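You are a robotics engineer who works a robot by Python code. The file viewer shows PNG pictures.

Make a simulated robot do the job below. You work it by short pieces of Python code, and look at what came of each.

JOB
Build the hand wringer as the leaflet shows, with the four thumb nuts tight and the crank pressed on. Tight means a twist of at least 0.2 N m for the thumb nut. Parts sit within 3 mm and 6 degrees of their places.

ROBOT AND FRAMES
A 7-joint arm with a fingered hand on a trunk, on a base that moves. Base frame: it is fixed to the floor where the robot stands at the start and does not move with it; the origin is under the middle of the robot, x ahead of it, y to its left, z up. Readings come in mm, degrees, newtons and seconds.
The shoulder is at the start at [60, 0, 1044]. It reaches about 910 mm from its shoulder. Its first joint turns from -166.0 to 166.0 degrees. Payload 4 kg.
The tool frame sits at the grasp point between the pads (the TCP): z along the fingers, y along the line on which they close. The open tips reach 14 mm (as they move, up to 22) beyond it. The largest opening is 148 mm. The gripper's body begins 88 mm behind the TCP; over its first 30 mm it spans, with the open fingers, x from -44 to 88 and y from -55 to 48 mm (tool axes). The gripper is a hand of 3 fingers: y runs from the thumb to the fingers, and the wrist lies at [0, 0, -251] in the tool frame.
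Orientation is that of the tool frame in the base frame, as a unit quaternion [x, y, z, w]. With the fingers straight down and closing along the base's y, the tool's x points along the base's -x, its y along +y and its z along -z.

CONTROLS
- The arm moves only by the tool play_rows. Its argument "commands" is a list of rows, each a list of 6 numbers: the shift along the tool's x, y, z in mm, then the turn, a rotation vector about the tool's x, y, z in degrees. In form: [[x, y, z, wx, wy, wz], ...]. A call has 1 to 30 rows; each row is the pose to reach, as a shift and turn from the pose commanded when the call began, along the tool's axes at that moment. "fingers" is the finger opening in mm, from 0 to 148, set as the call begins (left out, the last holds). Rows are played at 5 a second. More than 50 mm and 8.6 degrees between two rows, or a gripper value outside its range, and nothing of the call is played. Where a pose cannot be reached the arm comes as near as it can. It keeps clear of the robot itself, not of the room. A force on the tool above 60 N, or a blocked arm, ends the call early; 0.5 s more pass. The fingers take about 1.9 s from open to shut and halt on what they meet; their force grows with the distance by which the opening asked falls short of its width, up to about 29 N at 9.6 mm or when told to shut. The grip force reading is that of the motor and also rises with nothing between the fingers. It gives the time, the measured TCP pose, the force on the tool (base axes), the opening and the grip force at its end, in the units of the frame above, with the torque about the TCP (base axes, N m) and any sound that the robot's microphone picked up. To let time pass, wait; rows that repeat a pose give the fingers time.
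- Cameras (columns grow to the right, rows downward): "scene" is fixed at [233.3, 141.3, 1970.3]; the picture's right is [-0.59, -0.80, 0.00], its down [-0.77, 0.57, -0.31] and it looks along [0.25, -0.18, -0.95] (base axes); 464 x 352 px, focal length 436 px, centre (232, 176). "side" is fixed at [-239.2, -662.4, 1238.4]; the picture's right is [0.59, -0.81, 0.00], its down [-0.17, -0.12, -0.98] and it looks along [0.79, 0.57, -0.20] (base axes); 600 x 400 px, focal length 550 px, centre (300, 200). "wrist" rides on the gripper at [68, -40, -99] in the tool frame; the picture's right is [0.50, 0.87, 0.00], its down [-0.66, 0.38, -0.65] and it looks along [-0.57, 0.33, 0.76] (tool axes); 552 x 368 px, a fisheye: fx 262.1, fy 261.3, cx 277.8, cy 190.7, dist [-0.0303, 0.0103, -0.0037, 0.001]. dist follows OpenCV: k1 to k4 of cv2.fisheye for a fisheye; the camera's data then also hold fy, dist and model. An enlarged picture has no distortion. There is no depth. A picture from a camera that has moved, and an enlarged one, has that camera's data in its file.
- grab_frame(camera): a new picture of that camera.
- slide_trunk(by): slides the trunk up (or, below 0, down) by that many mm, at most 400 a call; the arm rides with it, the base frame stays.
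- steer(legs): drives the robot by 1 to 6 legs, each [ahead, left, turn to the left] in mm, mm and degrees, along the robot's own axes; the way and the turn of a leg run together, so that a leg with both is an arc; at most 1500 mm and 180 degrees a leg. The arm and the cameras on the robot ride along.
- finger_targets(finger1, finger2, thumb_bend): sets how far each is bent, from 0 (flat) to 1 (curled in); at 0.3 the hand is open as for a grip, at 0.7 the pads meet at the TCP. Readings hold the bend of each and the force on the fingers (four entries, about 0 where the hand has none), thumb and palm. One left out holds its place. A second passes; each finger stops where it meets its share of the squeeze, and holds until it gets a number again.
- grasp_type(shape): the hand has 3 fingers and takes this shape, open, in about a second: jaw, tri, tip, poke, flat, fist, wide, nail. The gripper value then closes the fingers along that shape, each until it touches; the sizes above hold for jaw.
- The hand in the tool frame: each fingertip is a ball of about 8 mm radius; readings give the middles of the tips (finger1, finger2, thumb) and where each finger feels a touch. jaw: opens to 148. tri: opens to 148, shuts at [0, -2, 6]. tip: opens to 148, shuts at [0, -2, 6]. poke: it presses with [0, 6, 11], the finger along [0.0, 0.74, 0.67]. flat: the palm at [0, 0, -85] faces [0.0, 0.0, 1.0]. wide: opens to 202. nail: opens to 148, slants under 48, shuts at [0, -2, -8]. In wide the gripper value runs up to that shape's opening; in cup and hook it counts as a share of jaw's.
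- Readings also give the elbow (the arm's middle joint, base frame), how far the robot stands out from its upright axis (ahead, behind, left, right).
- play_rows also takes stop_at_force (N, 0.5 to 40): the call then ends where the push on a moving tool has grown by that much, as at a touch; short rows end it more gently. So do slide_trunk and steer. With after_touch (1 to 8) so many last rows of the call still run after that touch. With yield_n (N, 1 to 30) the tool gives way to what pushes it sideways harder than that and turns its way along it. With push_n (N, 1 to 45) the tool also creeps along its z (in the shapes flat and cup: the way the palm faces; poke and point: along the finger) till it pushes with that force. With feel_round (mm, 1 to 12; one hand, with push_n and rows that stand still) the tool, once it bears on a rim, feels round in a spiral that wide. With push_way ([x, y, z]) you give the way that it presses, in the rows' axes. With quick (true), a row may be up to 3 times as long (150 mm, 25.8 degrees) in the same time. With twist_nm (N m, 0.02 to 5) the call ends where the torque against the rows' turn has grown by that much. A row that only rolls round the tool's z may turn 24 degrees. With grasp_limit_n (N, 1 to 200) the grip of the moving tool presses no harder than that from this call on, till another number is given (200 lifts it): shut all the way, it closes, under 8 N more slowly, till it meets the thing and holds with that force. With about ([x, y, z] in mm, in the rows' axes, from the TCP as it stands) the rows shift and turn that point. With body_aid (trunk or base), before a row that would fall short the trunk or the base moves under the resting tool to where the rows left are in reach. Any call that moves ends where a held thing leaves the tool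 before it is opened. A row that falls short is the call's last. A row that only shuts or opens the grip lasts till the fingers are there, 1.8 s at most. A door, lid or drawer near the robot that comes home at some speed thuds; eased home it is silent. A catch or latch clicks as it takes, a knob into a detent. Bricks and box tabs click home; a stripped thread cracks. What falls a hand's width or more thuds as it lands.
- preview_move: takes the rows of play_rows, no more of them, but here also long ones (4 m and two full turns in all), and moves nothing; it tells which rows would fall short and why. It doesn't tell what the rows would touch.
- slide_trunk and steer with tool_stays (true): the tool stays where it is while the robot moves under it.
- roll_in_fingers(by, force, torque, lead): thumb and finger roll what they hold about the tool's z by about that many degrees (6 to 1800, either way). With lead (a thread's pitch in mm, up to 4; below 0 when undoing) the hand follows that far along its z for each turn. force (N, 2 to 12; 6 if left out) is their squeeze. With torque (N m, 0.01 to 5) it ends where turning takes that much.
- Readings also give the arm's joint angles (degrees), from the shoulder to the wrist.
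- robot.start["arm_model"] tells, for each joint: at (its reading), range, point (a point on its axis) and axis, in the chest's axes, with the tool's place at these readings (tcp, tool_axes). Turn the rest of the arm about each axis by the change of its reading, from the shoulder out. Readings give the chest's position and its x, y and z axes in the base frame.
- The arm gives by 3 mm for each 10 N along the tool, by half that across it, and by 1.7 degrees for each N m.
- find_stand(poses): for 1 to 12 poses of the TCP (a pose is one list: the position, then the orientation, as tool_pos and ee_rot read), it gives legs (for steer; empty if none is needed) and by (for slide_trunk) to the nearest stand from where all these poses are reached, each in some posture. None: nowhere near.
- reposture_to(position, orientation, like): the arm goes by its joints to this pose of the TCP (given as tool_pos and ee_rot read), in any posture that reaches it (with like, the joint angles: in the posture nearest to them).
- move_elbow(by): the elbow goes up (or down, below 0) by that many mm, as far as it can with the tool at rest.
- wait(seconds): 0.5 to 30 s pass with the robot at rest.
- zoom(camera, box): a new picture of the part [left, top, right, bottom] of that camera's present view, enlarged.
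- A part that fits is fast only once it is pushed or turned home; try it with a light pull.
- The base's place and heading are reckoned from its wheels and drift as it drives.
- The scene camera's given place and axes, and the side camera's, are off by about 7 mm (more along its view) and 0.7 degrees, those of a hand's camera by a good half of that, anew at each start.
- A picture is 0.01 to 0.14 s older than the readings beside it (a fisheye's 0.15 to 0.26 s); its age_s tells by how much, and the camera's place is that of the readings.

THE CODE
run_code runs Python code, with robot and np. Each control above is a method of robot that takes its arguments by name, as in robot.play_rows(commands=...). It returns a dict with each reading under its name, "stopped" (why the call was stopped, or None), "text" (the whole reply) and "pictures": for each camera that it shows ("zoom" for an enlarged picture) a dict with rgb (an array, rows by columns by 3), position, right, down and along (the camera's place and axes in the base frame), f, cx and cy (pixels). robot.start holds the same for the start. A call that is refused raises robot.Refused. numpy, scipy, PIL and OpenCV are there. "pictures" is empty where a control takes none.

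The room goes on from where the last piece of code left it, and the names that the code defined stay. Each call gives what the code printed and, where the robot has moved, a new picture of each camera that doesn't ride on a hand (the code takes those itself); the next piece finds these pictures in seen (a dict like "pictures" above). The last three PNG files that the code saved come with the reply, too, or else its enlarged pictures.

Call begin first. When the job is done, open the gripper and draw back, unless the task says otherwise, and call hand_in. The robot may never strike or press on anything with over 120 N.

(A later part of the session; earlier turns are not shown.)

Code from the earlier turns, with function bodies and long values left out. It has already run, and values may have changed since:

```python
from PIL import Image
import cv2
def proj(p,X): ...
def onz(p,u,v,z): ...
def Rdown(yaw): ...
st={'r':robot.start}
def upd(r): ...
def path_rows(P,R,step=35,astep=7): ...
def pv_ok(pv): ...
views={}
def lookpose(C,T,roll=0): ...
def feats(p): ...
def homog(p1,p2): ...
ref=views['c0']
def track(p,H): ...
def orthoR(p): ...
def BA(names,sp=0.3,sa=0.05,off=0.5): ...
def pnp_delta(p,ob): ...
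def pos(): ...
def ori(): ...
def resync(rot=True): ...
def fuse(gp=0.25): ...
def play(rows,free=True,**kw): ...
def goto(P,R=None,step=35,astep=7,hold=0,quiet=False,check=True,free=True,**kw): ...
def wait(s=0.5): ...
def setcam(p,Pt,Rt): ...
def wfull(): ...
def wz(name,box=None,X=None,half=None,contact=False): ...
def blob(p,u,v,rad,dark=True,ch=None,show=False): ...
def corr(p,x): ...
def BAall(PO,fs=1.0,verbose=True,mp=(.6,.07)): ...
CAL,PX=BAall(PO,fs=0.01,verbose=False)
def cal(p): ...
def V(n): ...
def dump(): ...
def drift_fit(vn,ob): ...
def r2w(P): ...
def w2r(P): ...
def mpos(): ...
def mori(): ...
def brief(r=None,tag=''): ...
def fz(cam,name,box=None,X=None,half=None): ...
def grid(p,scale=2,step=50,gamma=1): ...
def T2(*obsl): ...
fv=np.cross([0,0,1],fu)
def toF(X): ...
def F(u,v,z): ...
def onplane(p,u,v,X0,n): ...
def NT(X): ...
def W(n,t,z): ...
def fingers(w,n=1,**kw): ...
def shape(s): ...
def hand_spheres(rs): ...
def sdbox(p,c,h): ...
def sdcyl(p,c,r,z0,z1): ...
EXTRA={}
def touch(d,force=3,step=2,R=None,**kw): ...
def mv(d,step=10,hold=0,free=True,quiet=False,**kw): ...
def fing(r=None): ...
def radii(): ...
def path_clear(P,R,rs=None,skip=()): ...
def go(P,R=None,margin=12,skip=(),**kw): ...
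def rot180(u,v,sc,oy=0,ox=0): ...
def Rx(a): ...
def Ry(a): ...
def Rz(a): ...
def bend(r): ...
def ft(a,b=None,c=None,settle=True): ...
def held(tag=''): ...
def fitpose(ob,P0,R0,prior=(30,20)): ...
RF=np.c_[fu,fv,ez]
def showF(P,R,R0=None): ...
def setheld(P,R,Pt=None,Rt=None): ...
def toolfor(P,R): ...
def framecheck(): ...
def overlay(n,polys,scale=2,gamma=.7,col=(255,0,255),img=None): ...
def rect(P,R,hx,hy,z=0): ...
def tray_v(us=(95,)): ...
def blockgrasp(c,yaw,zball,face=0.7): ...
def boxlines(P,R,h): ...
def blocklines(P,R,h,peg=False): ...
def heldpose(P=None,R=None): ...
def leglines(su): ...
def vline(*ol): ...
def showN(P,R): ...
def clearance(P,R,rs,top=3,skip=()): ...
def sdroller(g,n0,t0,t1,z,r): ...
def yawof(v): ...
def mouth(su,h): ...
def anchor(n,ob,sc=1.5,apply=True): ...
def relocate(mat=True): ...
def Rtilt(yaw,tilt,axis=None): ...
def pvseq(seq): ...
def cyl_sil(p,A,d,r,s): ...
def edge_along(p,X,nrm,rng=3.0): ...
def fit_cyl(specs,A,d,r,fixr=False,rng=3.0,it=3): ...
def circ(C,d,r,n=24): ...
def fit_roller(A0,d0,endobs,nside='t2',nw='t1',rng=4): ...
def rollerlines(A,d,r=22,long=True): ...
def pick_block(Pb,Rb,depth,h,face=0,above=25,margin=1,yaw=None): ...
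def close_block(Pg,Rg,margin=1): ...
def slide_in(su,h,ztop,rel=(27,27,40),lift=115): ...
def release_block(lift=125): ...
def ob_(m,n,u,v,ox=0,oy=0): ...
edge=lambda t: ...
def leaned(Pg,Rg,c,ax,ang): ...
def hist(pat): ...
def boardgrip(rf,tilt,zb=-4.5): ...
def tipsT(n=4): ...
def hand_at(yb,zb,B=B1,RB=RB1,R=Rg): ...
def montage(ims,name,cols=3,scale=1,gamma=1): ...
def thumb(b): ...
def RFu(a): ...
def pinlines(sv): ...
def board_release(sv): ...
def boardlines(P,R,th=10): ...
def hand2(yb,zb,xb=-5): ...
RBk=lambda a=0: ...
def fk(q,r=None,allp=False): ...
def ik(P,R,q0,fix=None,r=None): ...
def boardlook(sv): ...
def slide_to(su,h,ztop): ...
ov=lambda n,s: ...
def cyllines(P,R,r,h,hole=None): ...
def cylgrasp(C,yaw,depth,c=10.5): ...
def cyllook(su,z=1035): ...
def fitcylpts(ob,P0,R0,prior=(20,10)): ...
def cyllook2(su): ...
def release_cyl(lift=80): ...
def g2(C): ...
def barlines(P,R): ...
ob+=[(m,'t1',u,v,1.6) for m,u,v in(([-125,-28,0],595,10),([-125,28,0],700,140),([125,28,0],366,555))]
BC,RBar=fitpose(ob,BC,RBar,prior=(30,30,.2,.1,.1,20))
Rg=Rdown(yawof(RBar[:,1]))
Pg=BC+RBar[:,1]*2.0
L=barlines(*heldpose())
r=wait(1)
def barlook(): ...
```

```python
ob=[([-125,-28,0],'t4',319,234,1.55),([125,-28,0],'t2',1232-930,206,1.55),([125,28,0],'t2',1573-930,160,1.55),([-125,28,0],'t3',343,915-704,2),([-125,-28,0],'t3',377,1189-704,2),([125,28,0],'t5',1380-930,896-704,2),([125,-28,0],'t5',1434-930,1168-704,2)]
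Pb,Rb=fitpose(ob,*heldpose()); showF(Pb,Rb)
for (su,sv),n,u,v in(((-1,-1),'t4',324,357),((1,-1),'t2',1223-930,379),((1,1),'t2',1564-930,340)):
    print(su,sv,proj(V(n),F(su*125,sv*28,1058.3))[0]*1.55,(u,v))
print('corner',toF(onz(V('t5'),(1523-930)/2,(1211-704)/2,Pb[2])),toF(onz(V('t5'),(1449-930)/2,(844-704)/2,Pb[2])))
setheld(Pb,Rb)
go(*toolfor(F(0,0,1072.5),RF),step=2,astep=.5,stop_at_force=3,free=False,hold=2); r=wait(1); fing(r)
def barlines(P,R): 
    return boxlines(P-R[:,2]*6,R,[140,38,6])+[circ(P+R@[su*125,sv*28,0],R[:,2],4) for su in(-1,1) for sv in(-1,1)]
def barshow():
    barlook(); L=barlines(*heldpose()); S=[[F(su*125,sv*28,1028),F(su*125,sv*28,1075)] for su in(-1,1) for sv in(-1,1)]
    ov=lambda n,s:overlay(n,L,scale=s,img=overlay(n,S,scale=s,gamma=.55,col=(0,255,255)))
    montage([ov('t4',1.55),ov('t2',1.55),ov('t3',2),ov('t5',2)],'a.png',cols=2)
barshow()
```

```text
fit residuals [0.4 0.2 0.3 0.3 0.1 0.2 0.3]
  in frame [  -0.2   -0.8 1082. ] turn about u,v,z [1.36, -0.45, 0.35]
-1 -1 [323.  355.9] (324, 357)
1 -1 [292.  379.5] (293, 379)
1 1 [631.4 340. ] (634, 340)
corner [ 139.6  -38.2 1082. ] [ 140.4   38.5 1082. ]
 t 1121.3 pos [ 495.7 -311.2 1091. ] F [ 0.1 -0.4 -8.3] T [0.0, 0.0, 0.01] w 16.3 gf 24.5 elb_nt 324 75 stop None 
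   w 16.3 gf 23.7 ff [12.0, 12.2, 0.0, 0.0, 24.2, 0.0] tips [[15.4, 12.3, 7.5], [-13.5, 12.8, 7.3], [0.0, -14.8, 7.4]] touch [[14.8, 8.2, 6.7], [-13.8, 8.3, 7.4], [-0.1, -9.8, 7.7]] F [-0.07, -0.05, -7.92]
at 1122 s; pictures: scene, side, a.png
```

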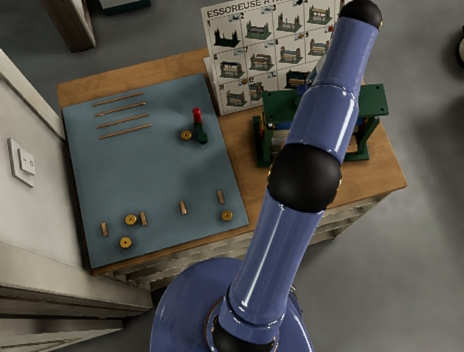

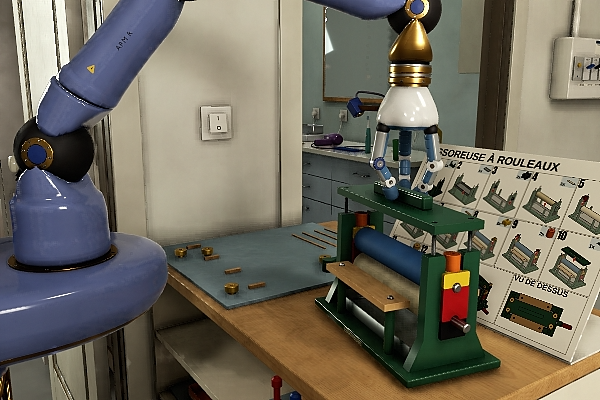

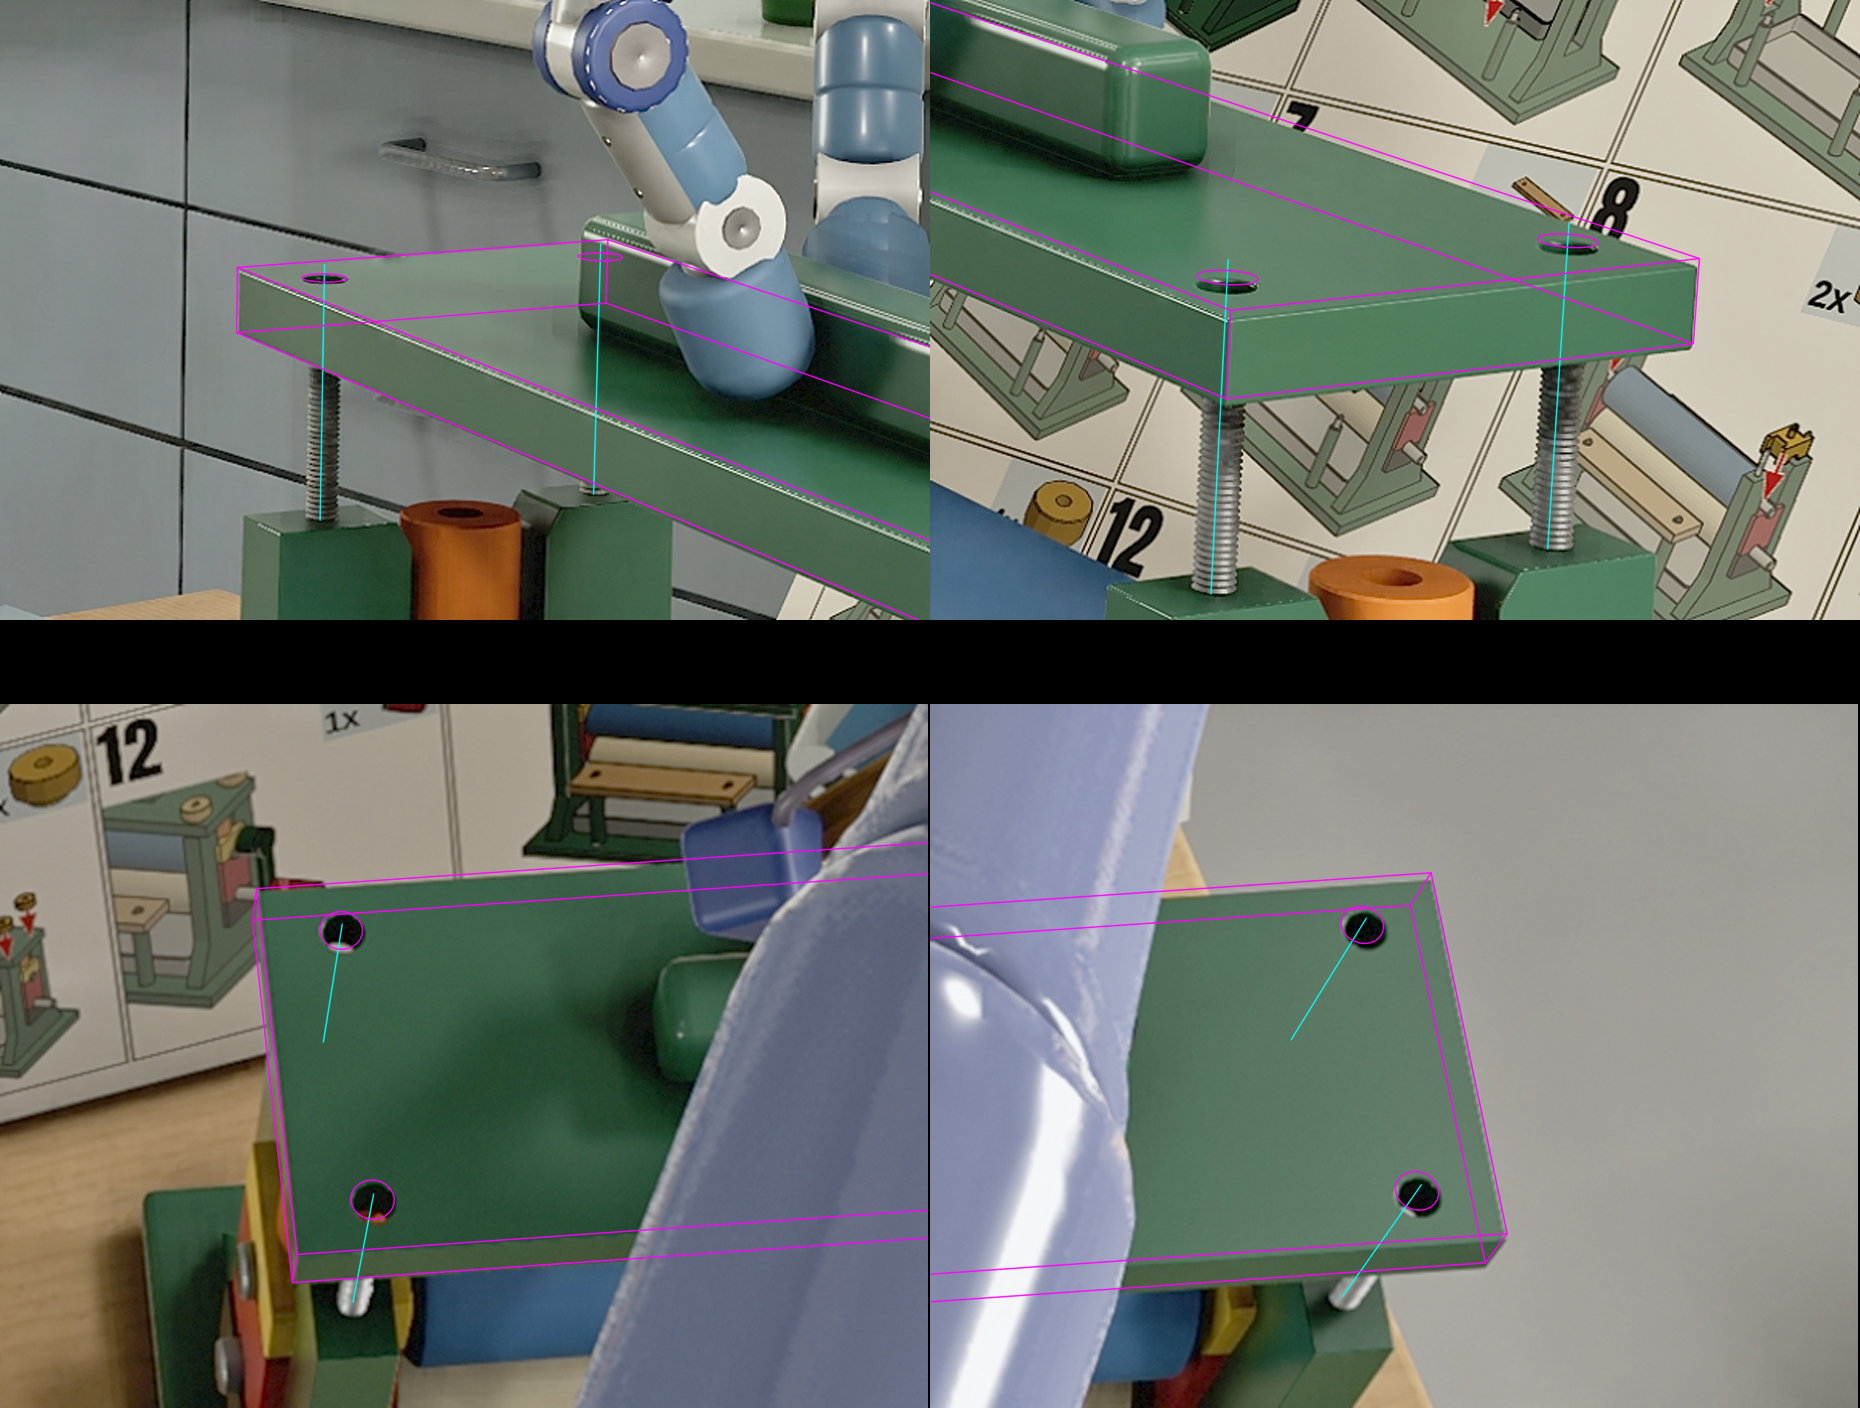

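```python
r=go(*toolfor(F(0,0.3,1064),RF),step=.8,stop_at_force=3,free=False); s_=r['stopped']; r=wait(); fing(r); print(toF(heldpose()[0]),r['wrist_torque'])
if not s_:
    r=go(*toolfor(F(0,0.3,1043),RF),step=1.2,stop_at_force=3.5,free=False); s_=r['stopped']; r=wait(); fing(r); print(toF(heldpose()[0]),r['wrist_torque'])
def barlook():
    fz('side','t2',X=F(125,0,1040),half=33); fz('side','t4',X=F(-125,0,1040),half=33); fz('scene','t3',X=F(-105,0,1050),half=29); fz('scene','t5',X=F(125,0,1050),half=29)
barshow()
```

```text
t 1125.0 pos [ 496.3 -311.6 1084.7] F [ 1.1 -0.2 -8.1] T [0.0, 0.0, -0.04] w 16.3 gf 24.1 elb_nt 325 75 stop None 
   w 16.3 gf 24.3 ff [12.1, 12.1, 0.0, 0.1, 24.1, 0.1] tips [[15.4, 12.3, 7.5], [-13.5, 12.8, 7.3], [0.0, -14.8, 7.4]] touch [[15.1, 8.0, 7.2], [-13.7, 7.9, 6.9], [0.3, -9.8, 8.7]] F [0.25, -0.13, -8.29]
[   0.     0.3 1064. ] [-0.04, 0.0, 0.04]
 t 1129.5 pos [ 497.2 -312.7 1064.1] F [-0.7 -1.  -7.6] T [-0.02, 0.03, -0.01] w 16.3 gf 24.2 elb_nt 330 77 stop None 
   w 16.3 gf 24.0 ff [11.9, 12.1, 0.0, 0.0, 24.1, 0.1] tips [[15.4, 12.3, 7.5], [-13.5, 12.8, 7.3], [0.0, -14.8, 7.4]] touch [[14.8, 7.7, 7.3], [-13.7, 7.3, 6.6], [0.2, -9.5, 7.7]] F [0.36, 0.0, -7.96]
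[   0.     0.3 1043. ] [0.02, -0.02, 0.02]
at 1130 s; pictures: scene, side, a.png
```

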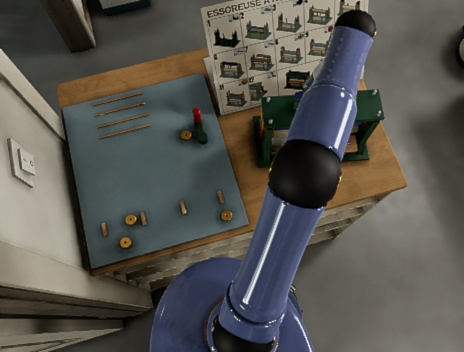

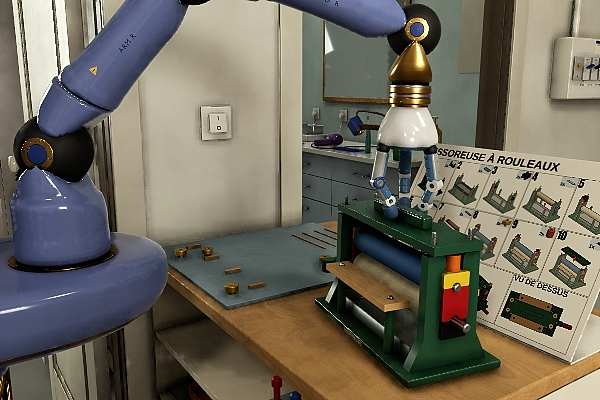

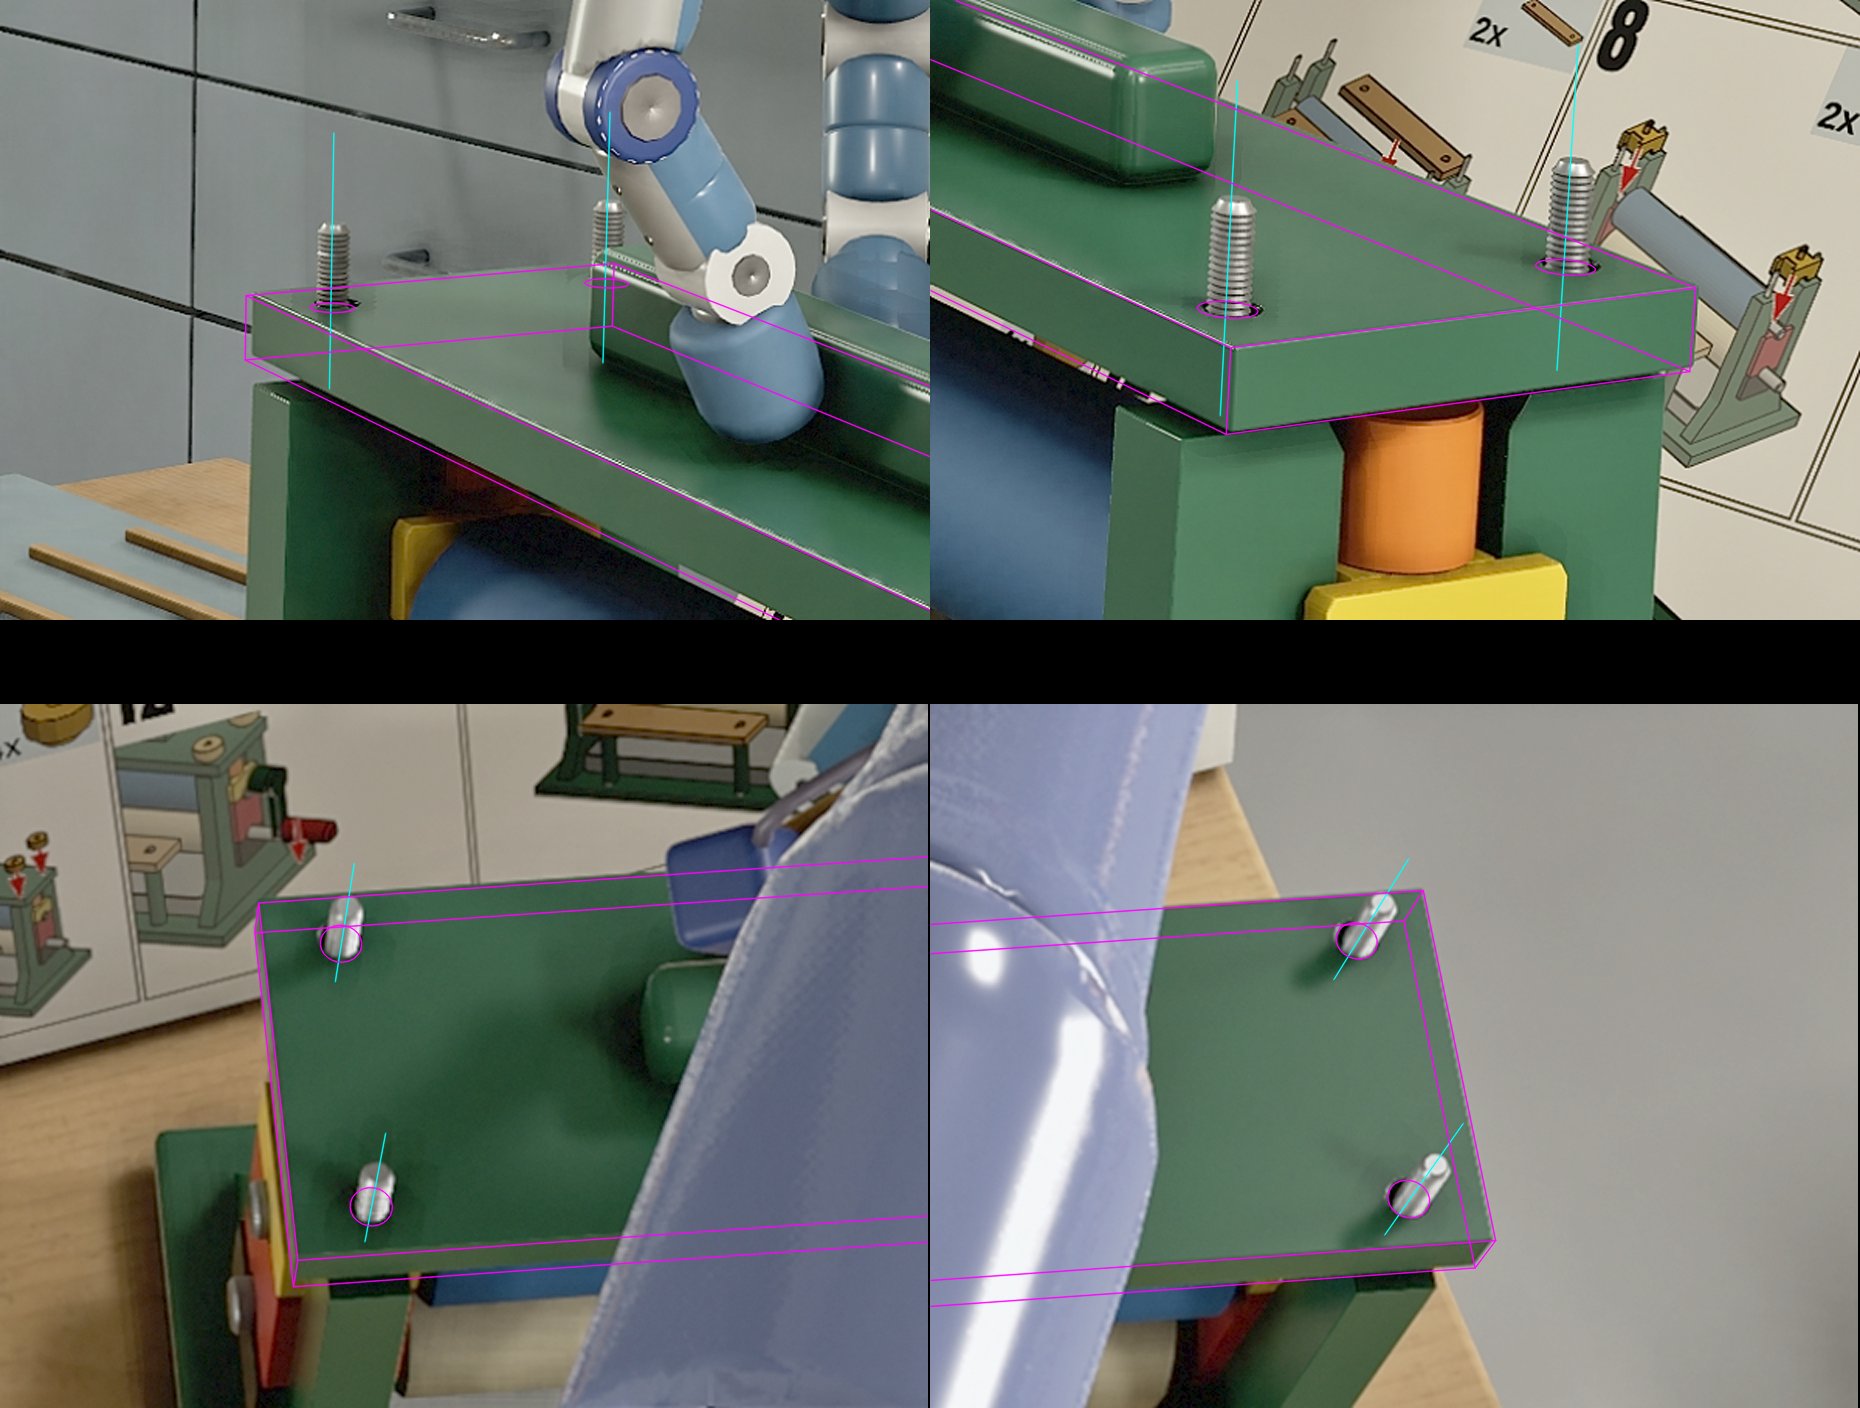

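```python
mv(-0.6*fv,step=1,free=False,quiet=True)
for k in range(8):
    mv([0,0,-1.2],step=.6,hold=1,quiet=True,free=False); r=wait(); print(r['mean force'],r['wrist_torque'],toF(heldpose(mpos(),ori())[0]))
    if r['mean force'][2]>-1: break
r=ft(bend(30),bend(30),bend(17)); fing(r)
r=ft(bend(40),bend(40),bend(28)); fing(r)
if max(r['finger forces'])<0.5:
    r=go(pos()+[0,0,45],step=4,margin=2,stop_at_force=3); fing(r)
    EXTRA['barF']=lambda f,g: np.minimum(sdbox(f,[0,0,1034.2],[140,38,6]),sdbox(f,[0,0,1050],[70,7,10]))
    go(W(560,200,1130),Rdown(0))
barlook(); L=barlines(F(0,0,1040.2),RF)
montage([overlay('t4',L,scale=1.55,gamma=.55),overlay('t2',L,scale=1.55,gamma=.55),overlay('t3',L,scale=2,gamma=.55),overlay('t5',L,scale=2,gamma=.55)],'a.png',cols=2)
```

```text
[-0.31, -0.37, -7.91] [-0.02, 0.01, 0.0] [   0.5   -0.4 1041.1]
[-0.19, 0.06, -7.12] [-0.01, 0.01, 0.02] [  -0.8    0.1 1038.2]
[1.25, -0.31, -5.88] [0.0, 0.05, -0.01] [  -0.8   -0.2 1037.9]
[0.1, 0.57, -2.89] [0.02, 0.04, 0.02] [  -0.8   -0.2 1037.7]
[-0.18, 0.39, -0.29] [0.04, 0.05, -0.02] [   0.3   -0.8 1038.2]
   w 27.8 gf 0.0 ff [0.2, 0.4, 0.0, 0.1, 0.2, 0.0] tips [[25.7, 16.2, 6.2], [-26.1, 14.9, 5.2], [-0.5, -18.1, 6.1]] touch [None, [-25.5, 8.5, 6.7], None] F [0.38, -0.22, -0.34]
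   w 44.9 gf 0.0 ff [0.1, 0.0, 0.0, 0.0, 0.0, 0.0] tips [[35.7, 19.3, 5.9], [-35.9, 20.8, 5.1], [0.2, -28.3, 5.6]] touch None F [0.54, 0.0, -0.09]
 t 1143.6 pos [ 495.8 -309.9 1101.6] F [-0.1  0.2 -0.5] T [0.04, -0.02, 0.0] w 44.9 gf 0.0 elb_nt 322 79 stop None 
   w 44.9 gf 0.0 ff [0.0, 0.0, 0.1, 0.1, 0.0, 0.0] tips [[35.7, 19.3, 5.9], [-35.9, 20.8, 5.1], [0.2, -28.3, 5.6]] touch None F [-0.1, 0.2, -0.5]
 t 1146.5 pos [ 595.1   -8.2 1130.1] F [-0.2 -0.2 -0.2] T [0.04, 0.02, -0.02] w 44.9 gf 0.1 elb_nt 250 195 stop None
at 1147 s; pictures: scene, side, a.png
```

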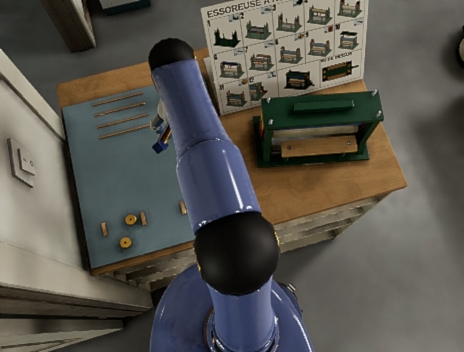

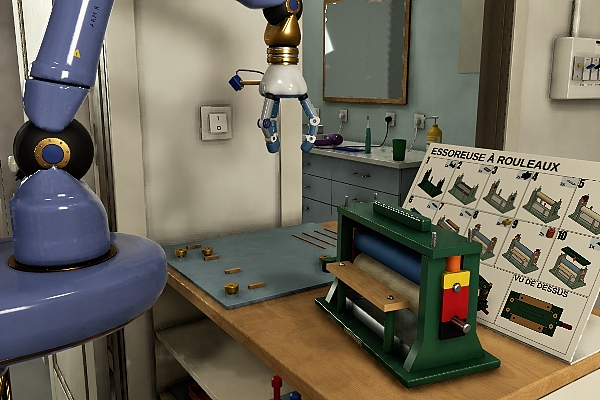

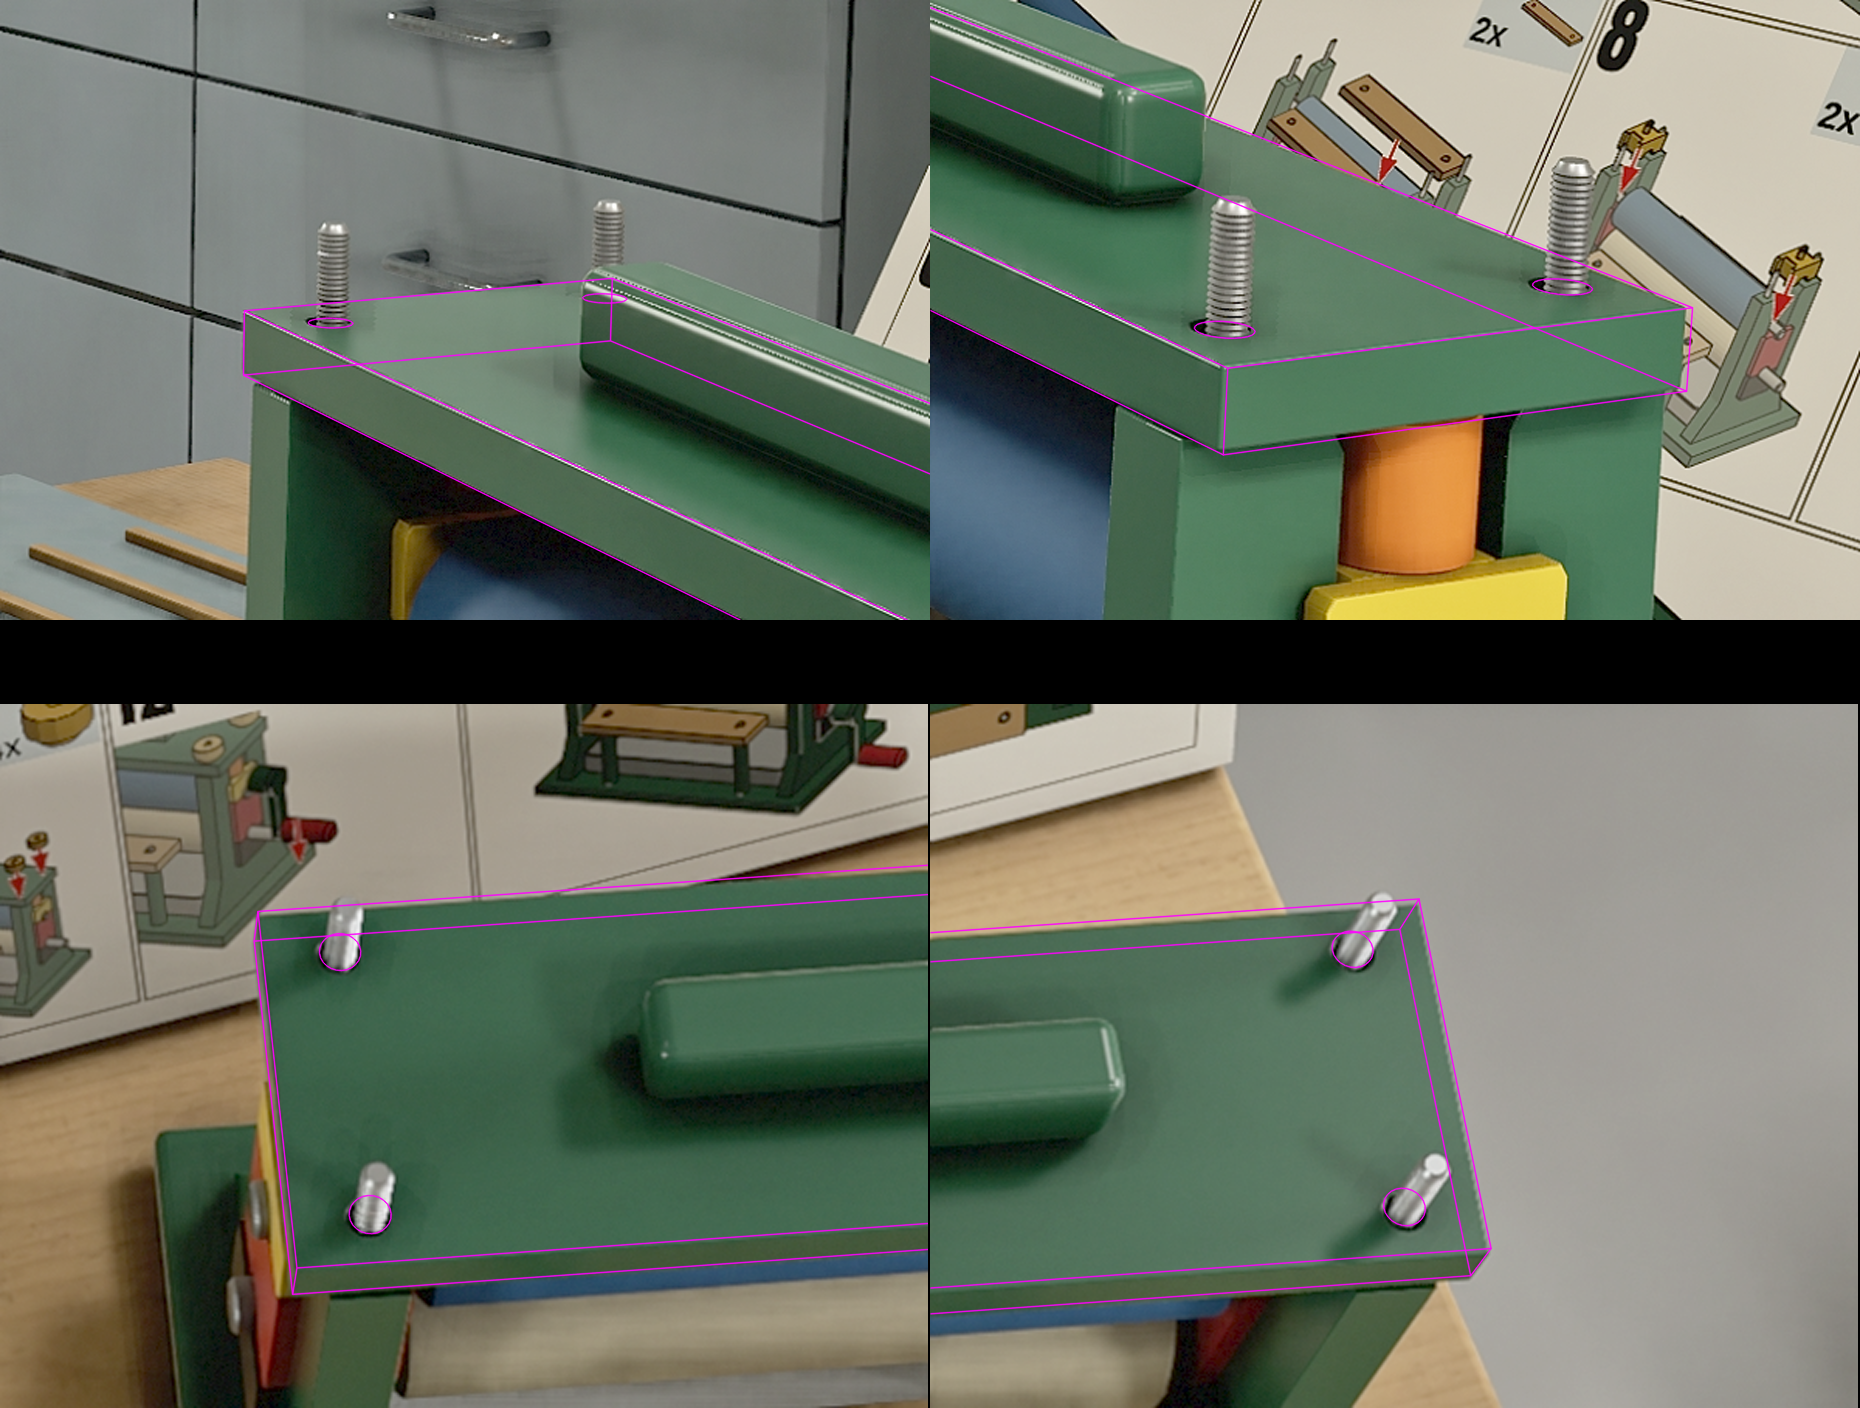

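```python
go(W(600,330,1100),Rdown(0))
fz('side','t2',X=W(415,155,878),half=33); fz('scene','t3',X=W(430,150,880),half=29); fz('side','t4',X=F(125,0,1050),half=22)
g=cv2.cvtColor(views['t4']['rgb'],cv2.COLOR_RGB2GRAY).astype(float); p=V('t4')
zs=np.arange(1042,1056,.05); uv=proj(p,np.array([F(125,-28,z)+np.array([-.9,-2.6,0]) for z in zs]))
from scipy.ndimage import map_coordinates
pr=map_coordinates(g,[uv[:,1]-.5,uv[:,0]-.5],order=3); pr-=pr.mean(); fr=np.linspace(.3,2,400); A_=[abs((pr*np.exp(2j*np.pi*f_*zs)).sum()) for f_ in fr]; print('ridge spacing',1/fr[np.argmax(A_)])
montage([grid(V('t2'),1.55,gamma=.7),grid(V('t3'),2,gamma=.7)],'a.png',cols=2)
Image.fromarray(ref['rgb']).save('b.png'); print(ref['rgb'].shape)
```

```text
t 1147.8 pos [ 677.2   99.3 1099.7] F [-0.1 -0.2 -0.2] T [0.02, -0.01, -0.02] w 44.9 gf 0.0 elb_nt 311 220 stop None 
ridge spacing 1.0055443548387095
(552, 552, 3)
at 1148 s; pictures: scene, side, a.png, b.png
```

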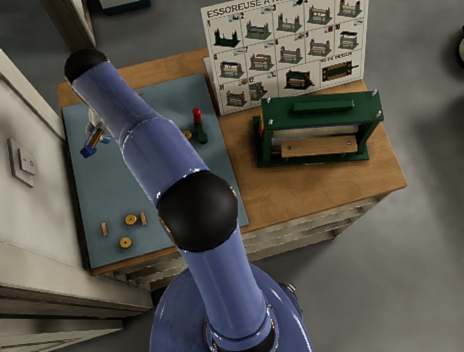

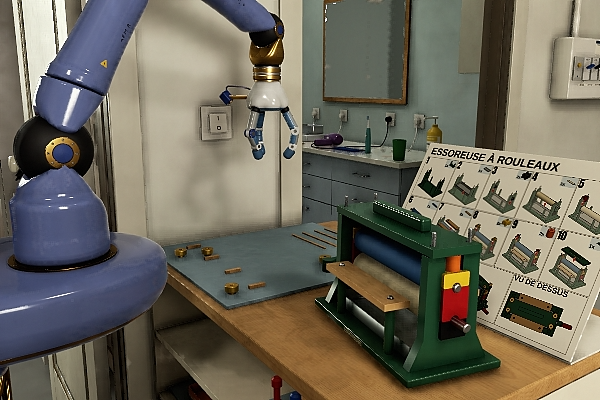

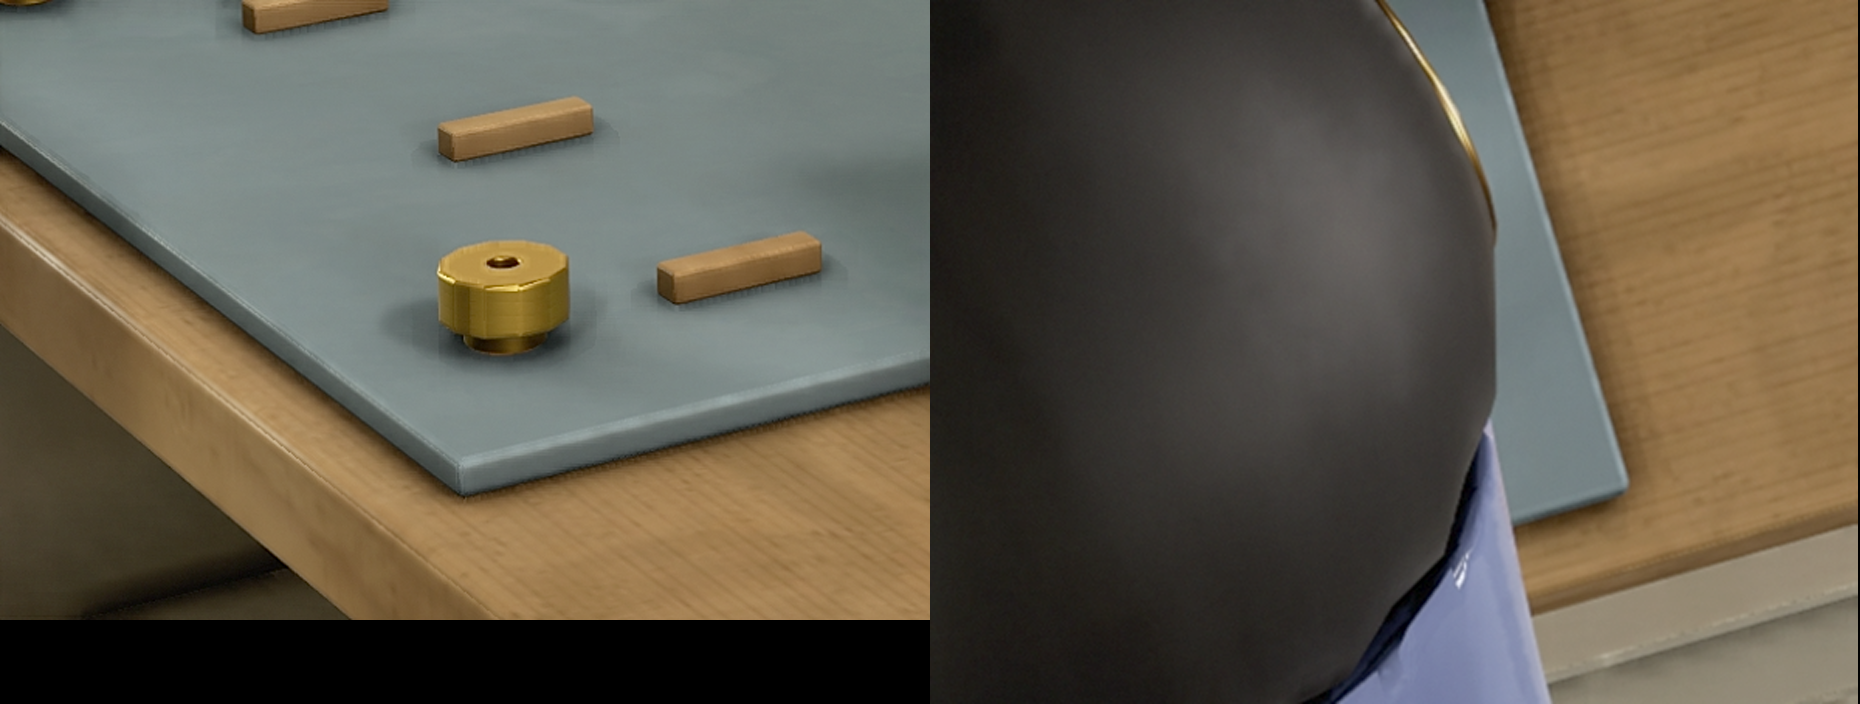

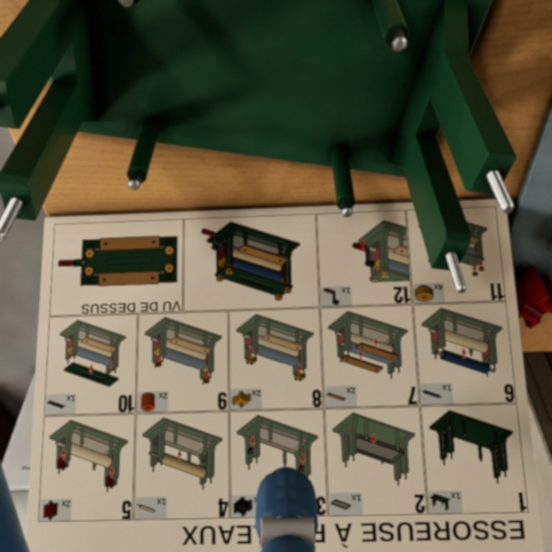

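```python
PX['nutD']=onz(V('t2'),503/1.55,262/1.55,883.5); print(NT(PX['nutD'])); PX['nutA']=W(667.3,203.7,883.5)
hn=16
def nutlines(P,R): return [circ(P,R[:,2],13),circ(P-R[:,2]*11,R[:,2],13),circ(P-R[:,2]*hn,R[:,2],8),circ(P,R[:,2],3.2)]
r=shape('tip'); r=play([[0]*6]*2,fingers=42.,grasp_limit_n=8); r=wait(); fing(r)
C=PX['nutD']; Rg=Rdown(20)
go(W(450,200,1000),Rg); go(C+[0,0,32],Rg,step=12,margin=5); r=wait()
wz('t1',box=[198,90,358,250]); fz('side','t2',X=C,half=33)
L=nutlines(C,np.eye(3)); montage([overlay('t1',L,scale=1.5),overlay('t2',L,scale=1.6)],'a.png',cols=2)
```

```text
[424.9 159.3 883.5]
   w 41.9 gf 0.0 ff [0.0, 0.0, 0.0, 0.0, 0.0, 0.0] tips [[24.7, 14.3, 5.6], [-24.9, 13.5, 6.0], [0.2, -29.1, 6.8]] touch None F [-0.09, 0.15, 0.31]
 t 1153.8 pos [491.   28.9 997.7] F [-0.4 -1.1 -1. ] T [0.01, -0.01, 0.04] w 41.9 gf 0.1 elb_nt 214 196 stop None 
 t 1155.9 pos [453.2  -0.4 916.3] F [0.7 0.1 0.3] T [0.0, 0.0, -0.02] w 41.9 gf 0.2 elb_nt 279 170 stop None
at 1156 s; pictures: scene, side, a.png
```

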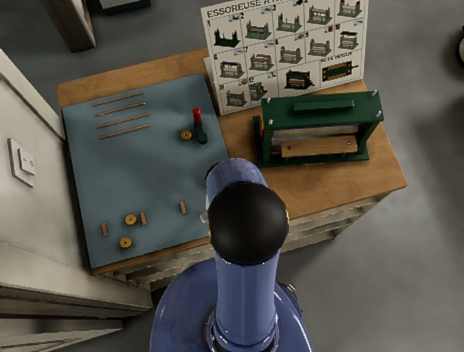

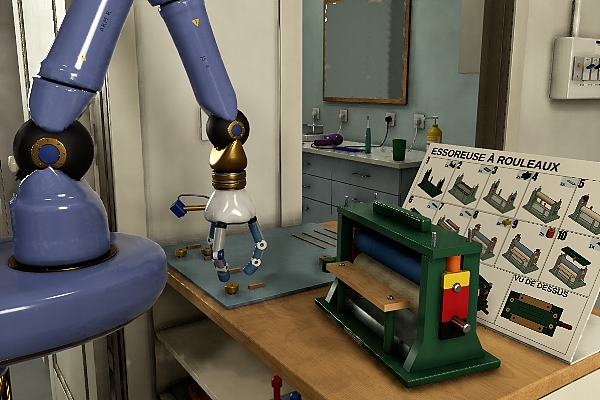

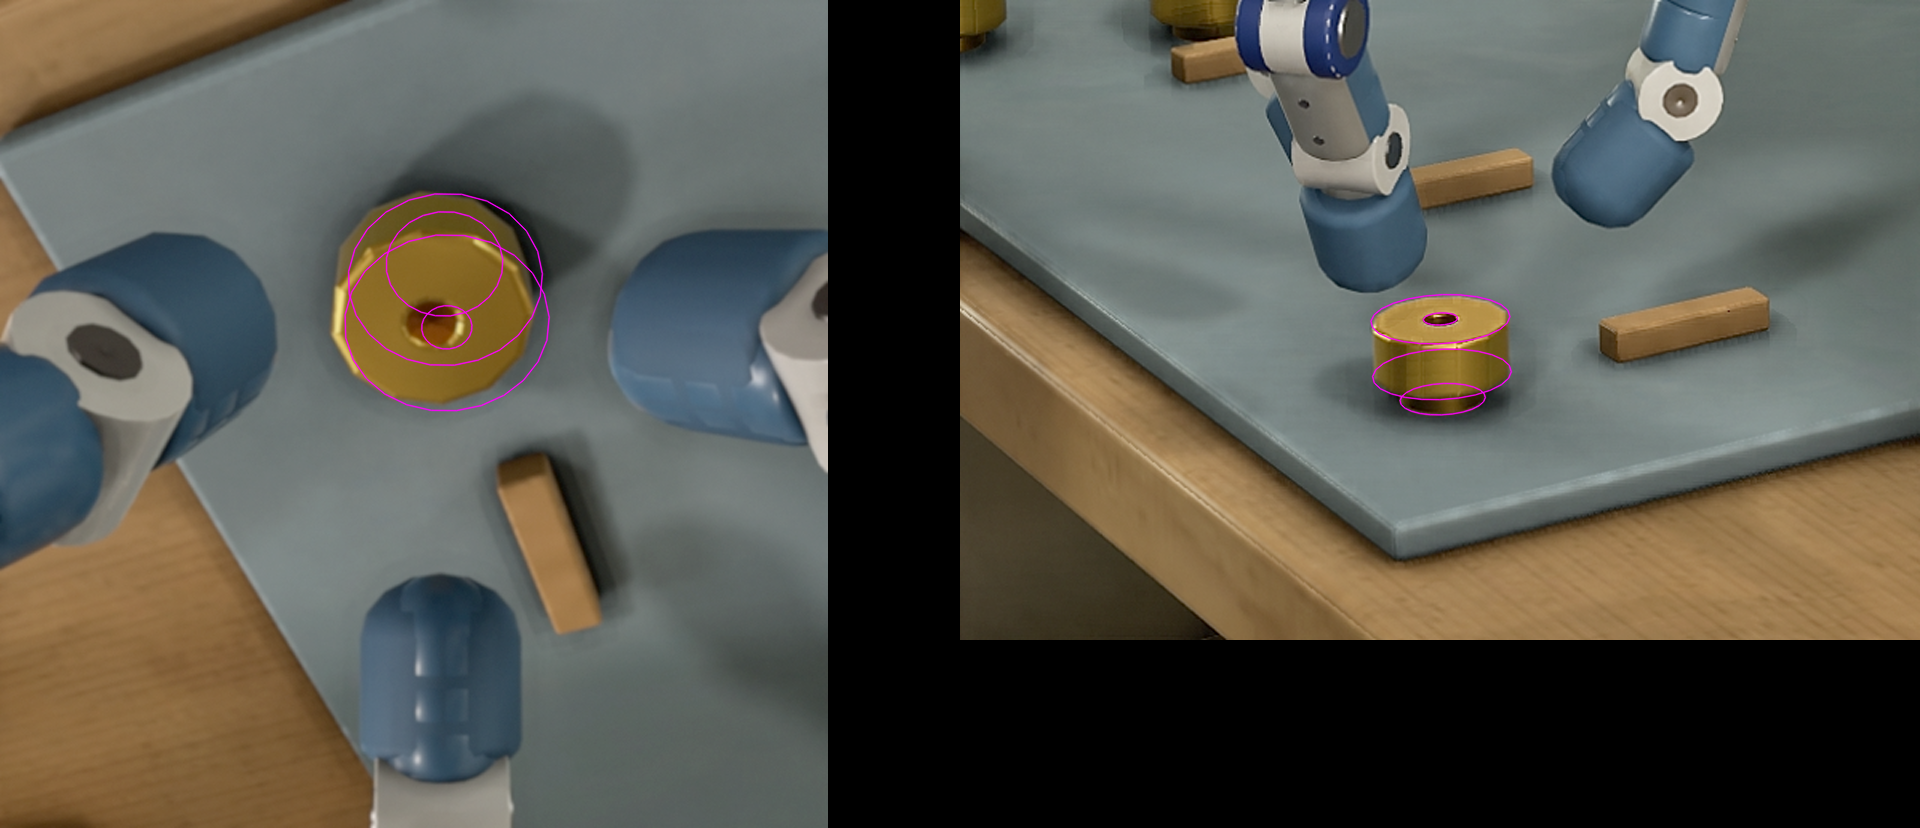

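```python
def nutfind(C,name='t1',z=None):
    """centre of the nut's top hole from the wrist view, by the dark bore inside the bright top"""
    p=V(name); u,v=proj(p,C)[0]; img=cv2.GaussianBlur(p['rgb'].astype(np.float32),(0,0),1.2); g=img[...,1]
    mm=p['f']/((C-p['position'])@p['along']); yy,xx=np.mgrid[:g.shape[0],:g.shape[1]]+.5
    near=np.hypot(xx-u,yy-v)<6.5*mm; ring=np.median(g[near]); m=((g<ring*.72)&near).astype(np.uint8)
    n,lab,stt,cen=cv2.connectedComponentsWithStats(m); k=1+np.argmax(stt[1:,4]); pts=np.c_[xx[lab==k],yy[lab==k]]
    return pts.mean(0),stt[k,4]/mm**2
print(nutfind(C),(434/1.5,325/1.5))
Rg=Rdown(-20); C=onz(V('t1'),434/1.5,325/1.5,883.5)
go(C+[0,0,30],Rg,step=10,margin=5); wait(); wz('t1',box=[198,90,358,250]); uv,a=nutfind(C); C2=onz(V('t1'),*uv,883.5); print(uv,a,C2-C)
print(clearance(C2+[0,0,2],Rg,radii(),3))
montage([overlay('t1',nutlines(C2,np.eye(3)),scale=1.5)],'a.png',cols=1)
```

```text
(array([287.4, 213.8]), np.float64(26.318809207867375)) (289.3333333333333, 216.66666666666666)
 t 1158.0 pos [454.   -0.3 913.2] F [0.2 0.1 0.6] T [-0.03, -0.01, 0.01] w 41.9 gf 0.1 elb_nt 283 184 stop None 
[292.1 222.9] 23.558536656736933 [0.4 1.1 0. ]
[(3.5, 'mat', 2), (15.1, 'batten0', 12), (51.5, 'batten1', 1)]
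at 1158 s; pictures: scene, side, a.png
```

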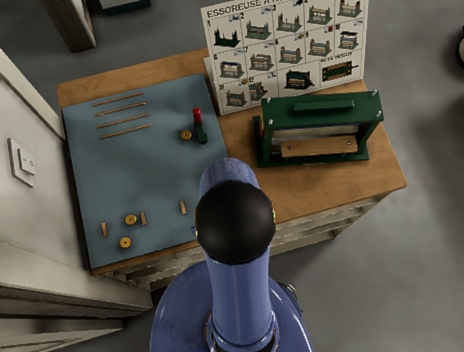

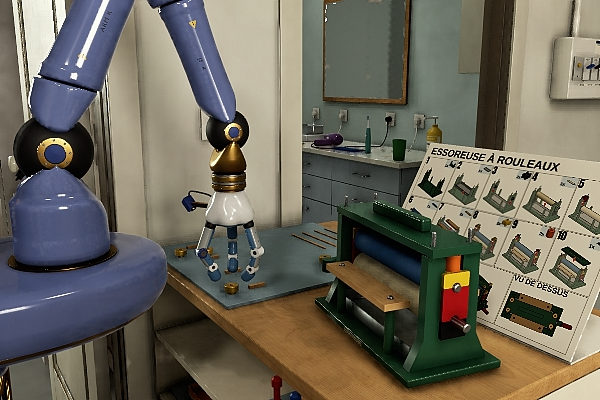

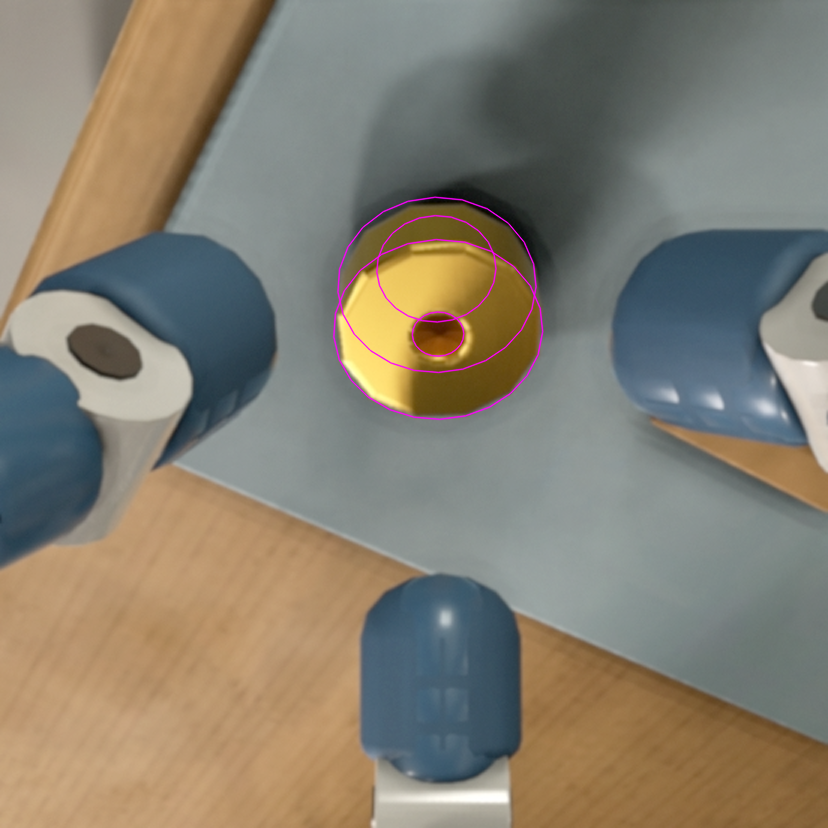

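```python
import inspect
print(C,C2,pos(),mpos())
```

```text
[452.4  -0.3 883.5] [452.8   0.7 883.5] [452.8  -0.3 913.4] [454.3  -0.5 912.2]
at 1158 s; pictures: none, as the robot has not moved
```

```python
wz('t1',X=C2,half=60)
im=overlay('t1',nutlines(C2,np.eye(3)),scale=1.5)
Image.fromarray(im).save('a.png')
fz('scene','s1',box=[0,0,464,352])
Image.fromarray(grid(V('s1'),2)).save('b.png')
brief(); print(st['r'].keys())
```

```text
 t 1158.5 pos [454.3  -0.5 912.2] F [-1.  -0.3  0.6] T [0.02, 0.01, 0.04] w 41.9 gf 0.0 elb_nt 282 186 stop None 
dict_keys(['stopped', 'text', 'clock', 'tool_pos', 'ee_rot', 'contact_force', 'mean force', 'wrist_torque', 'grip_width', 'grasp_force', 'shape', 'bend', 'finger forces', 'fingertips', 'joint angles', 'elbow', 'trunk travel left (down, up)', 'robot x, y, heading', 'stands out', 'chest position', 'chest axes', 'pictures'])
at 1158 s; pictures: a.png, b.png
```

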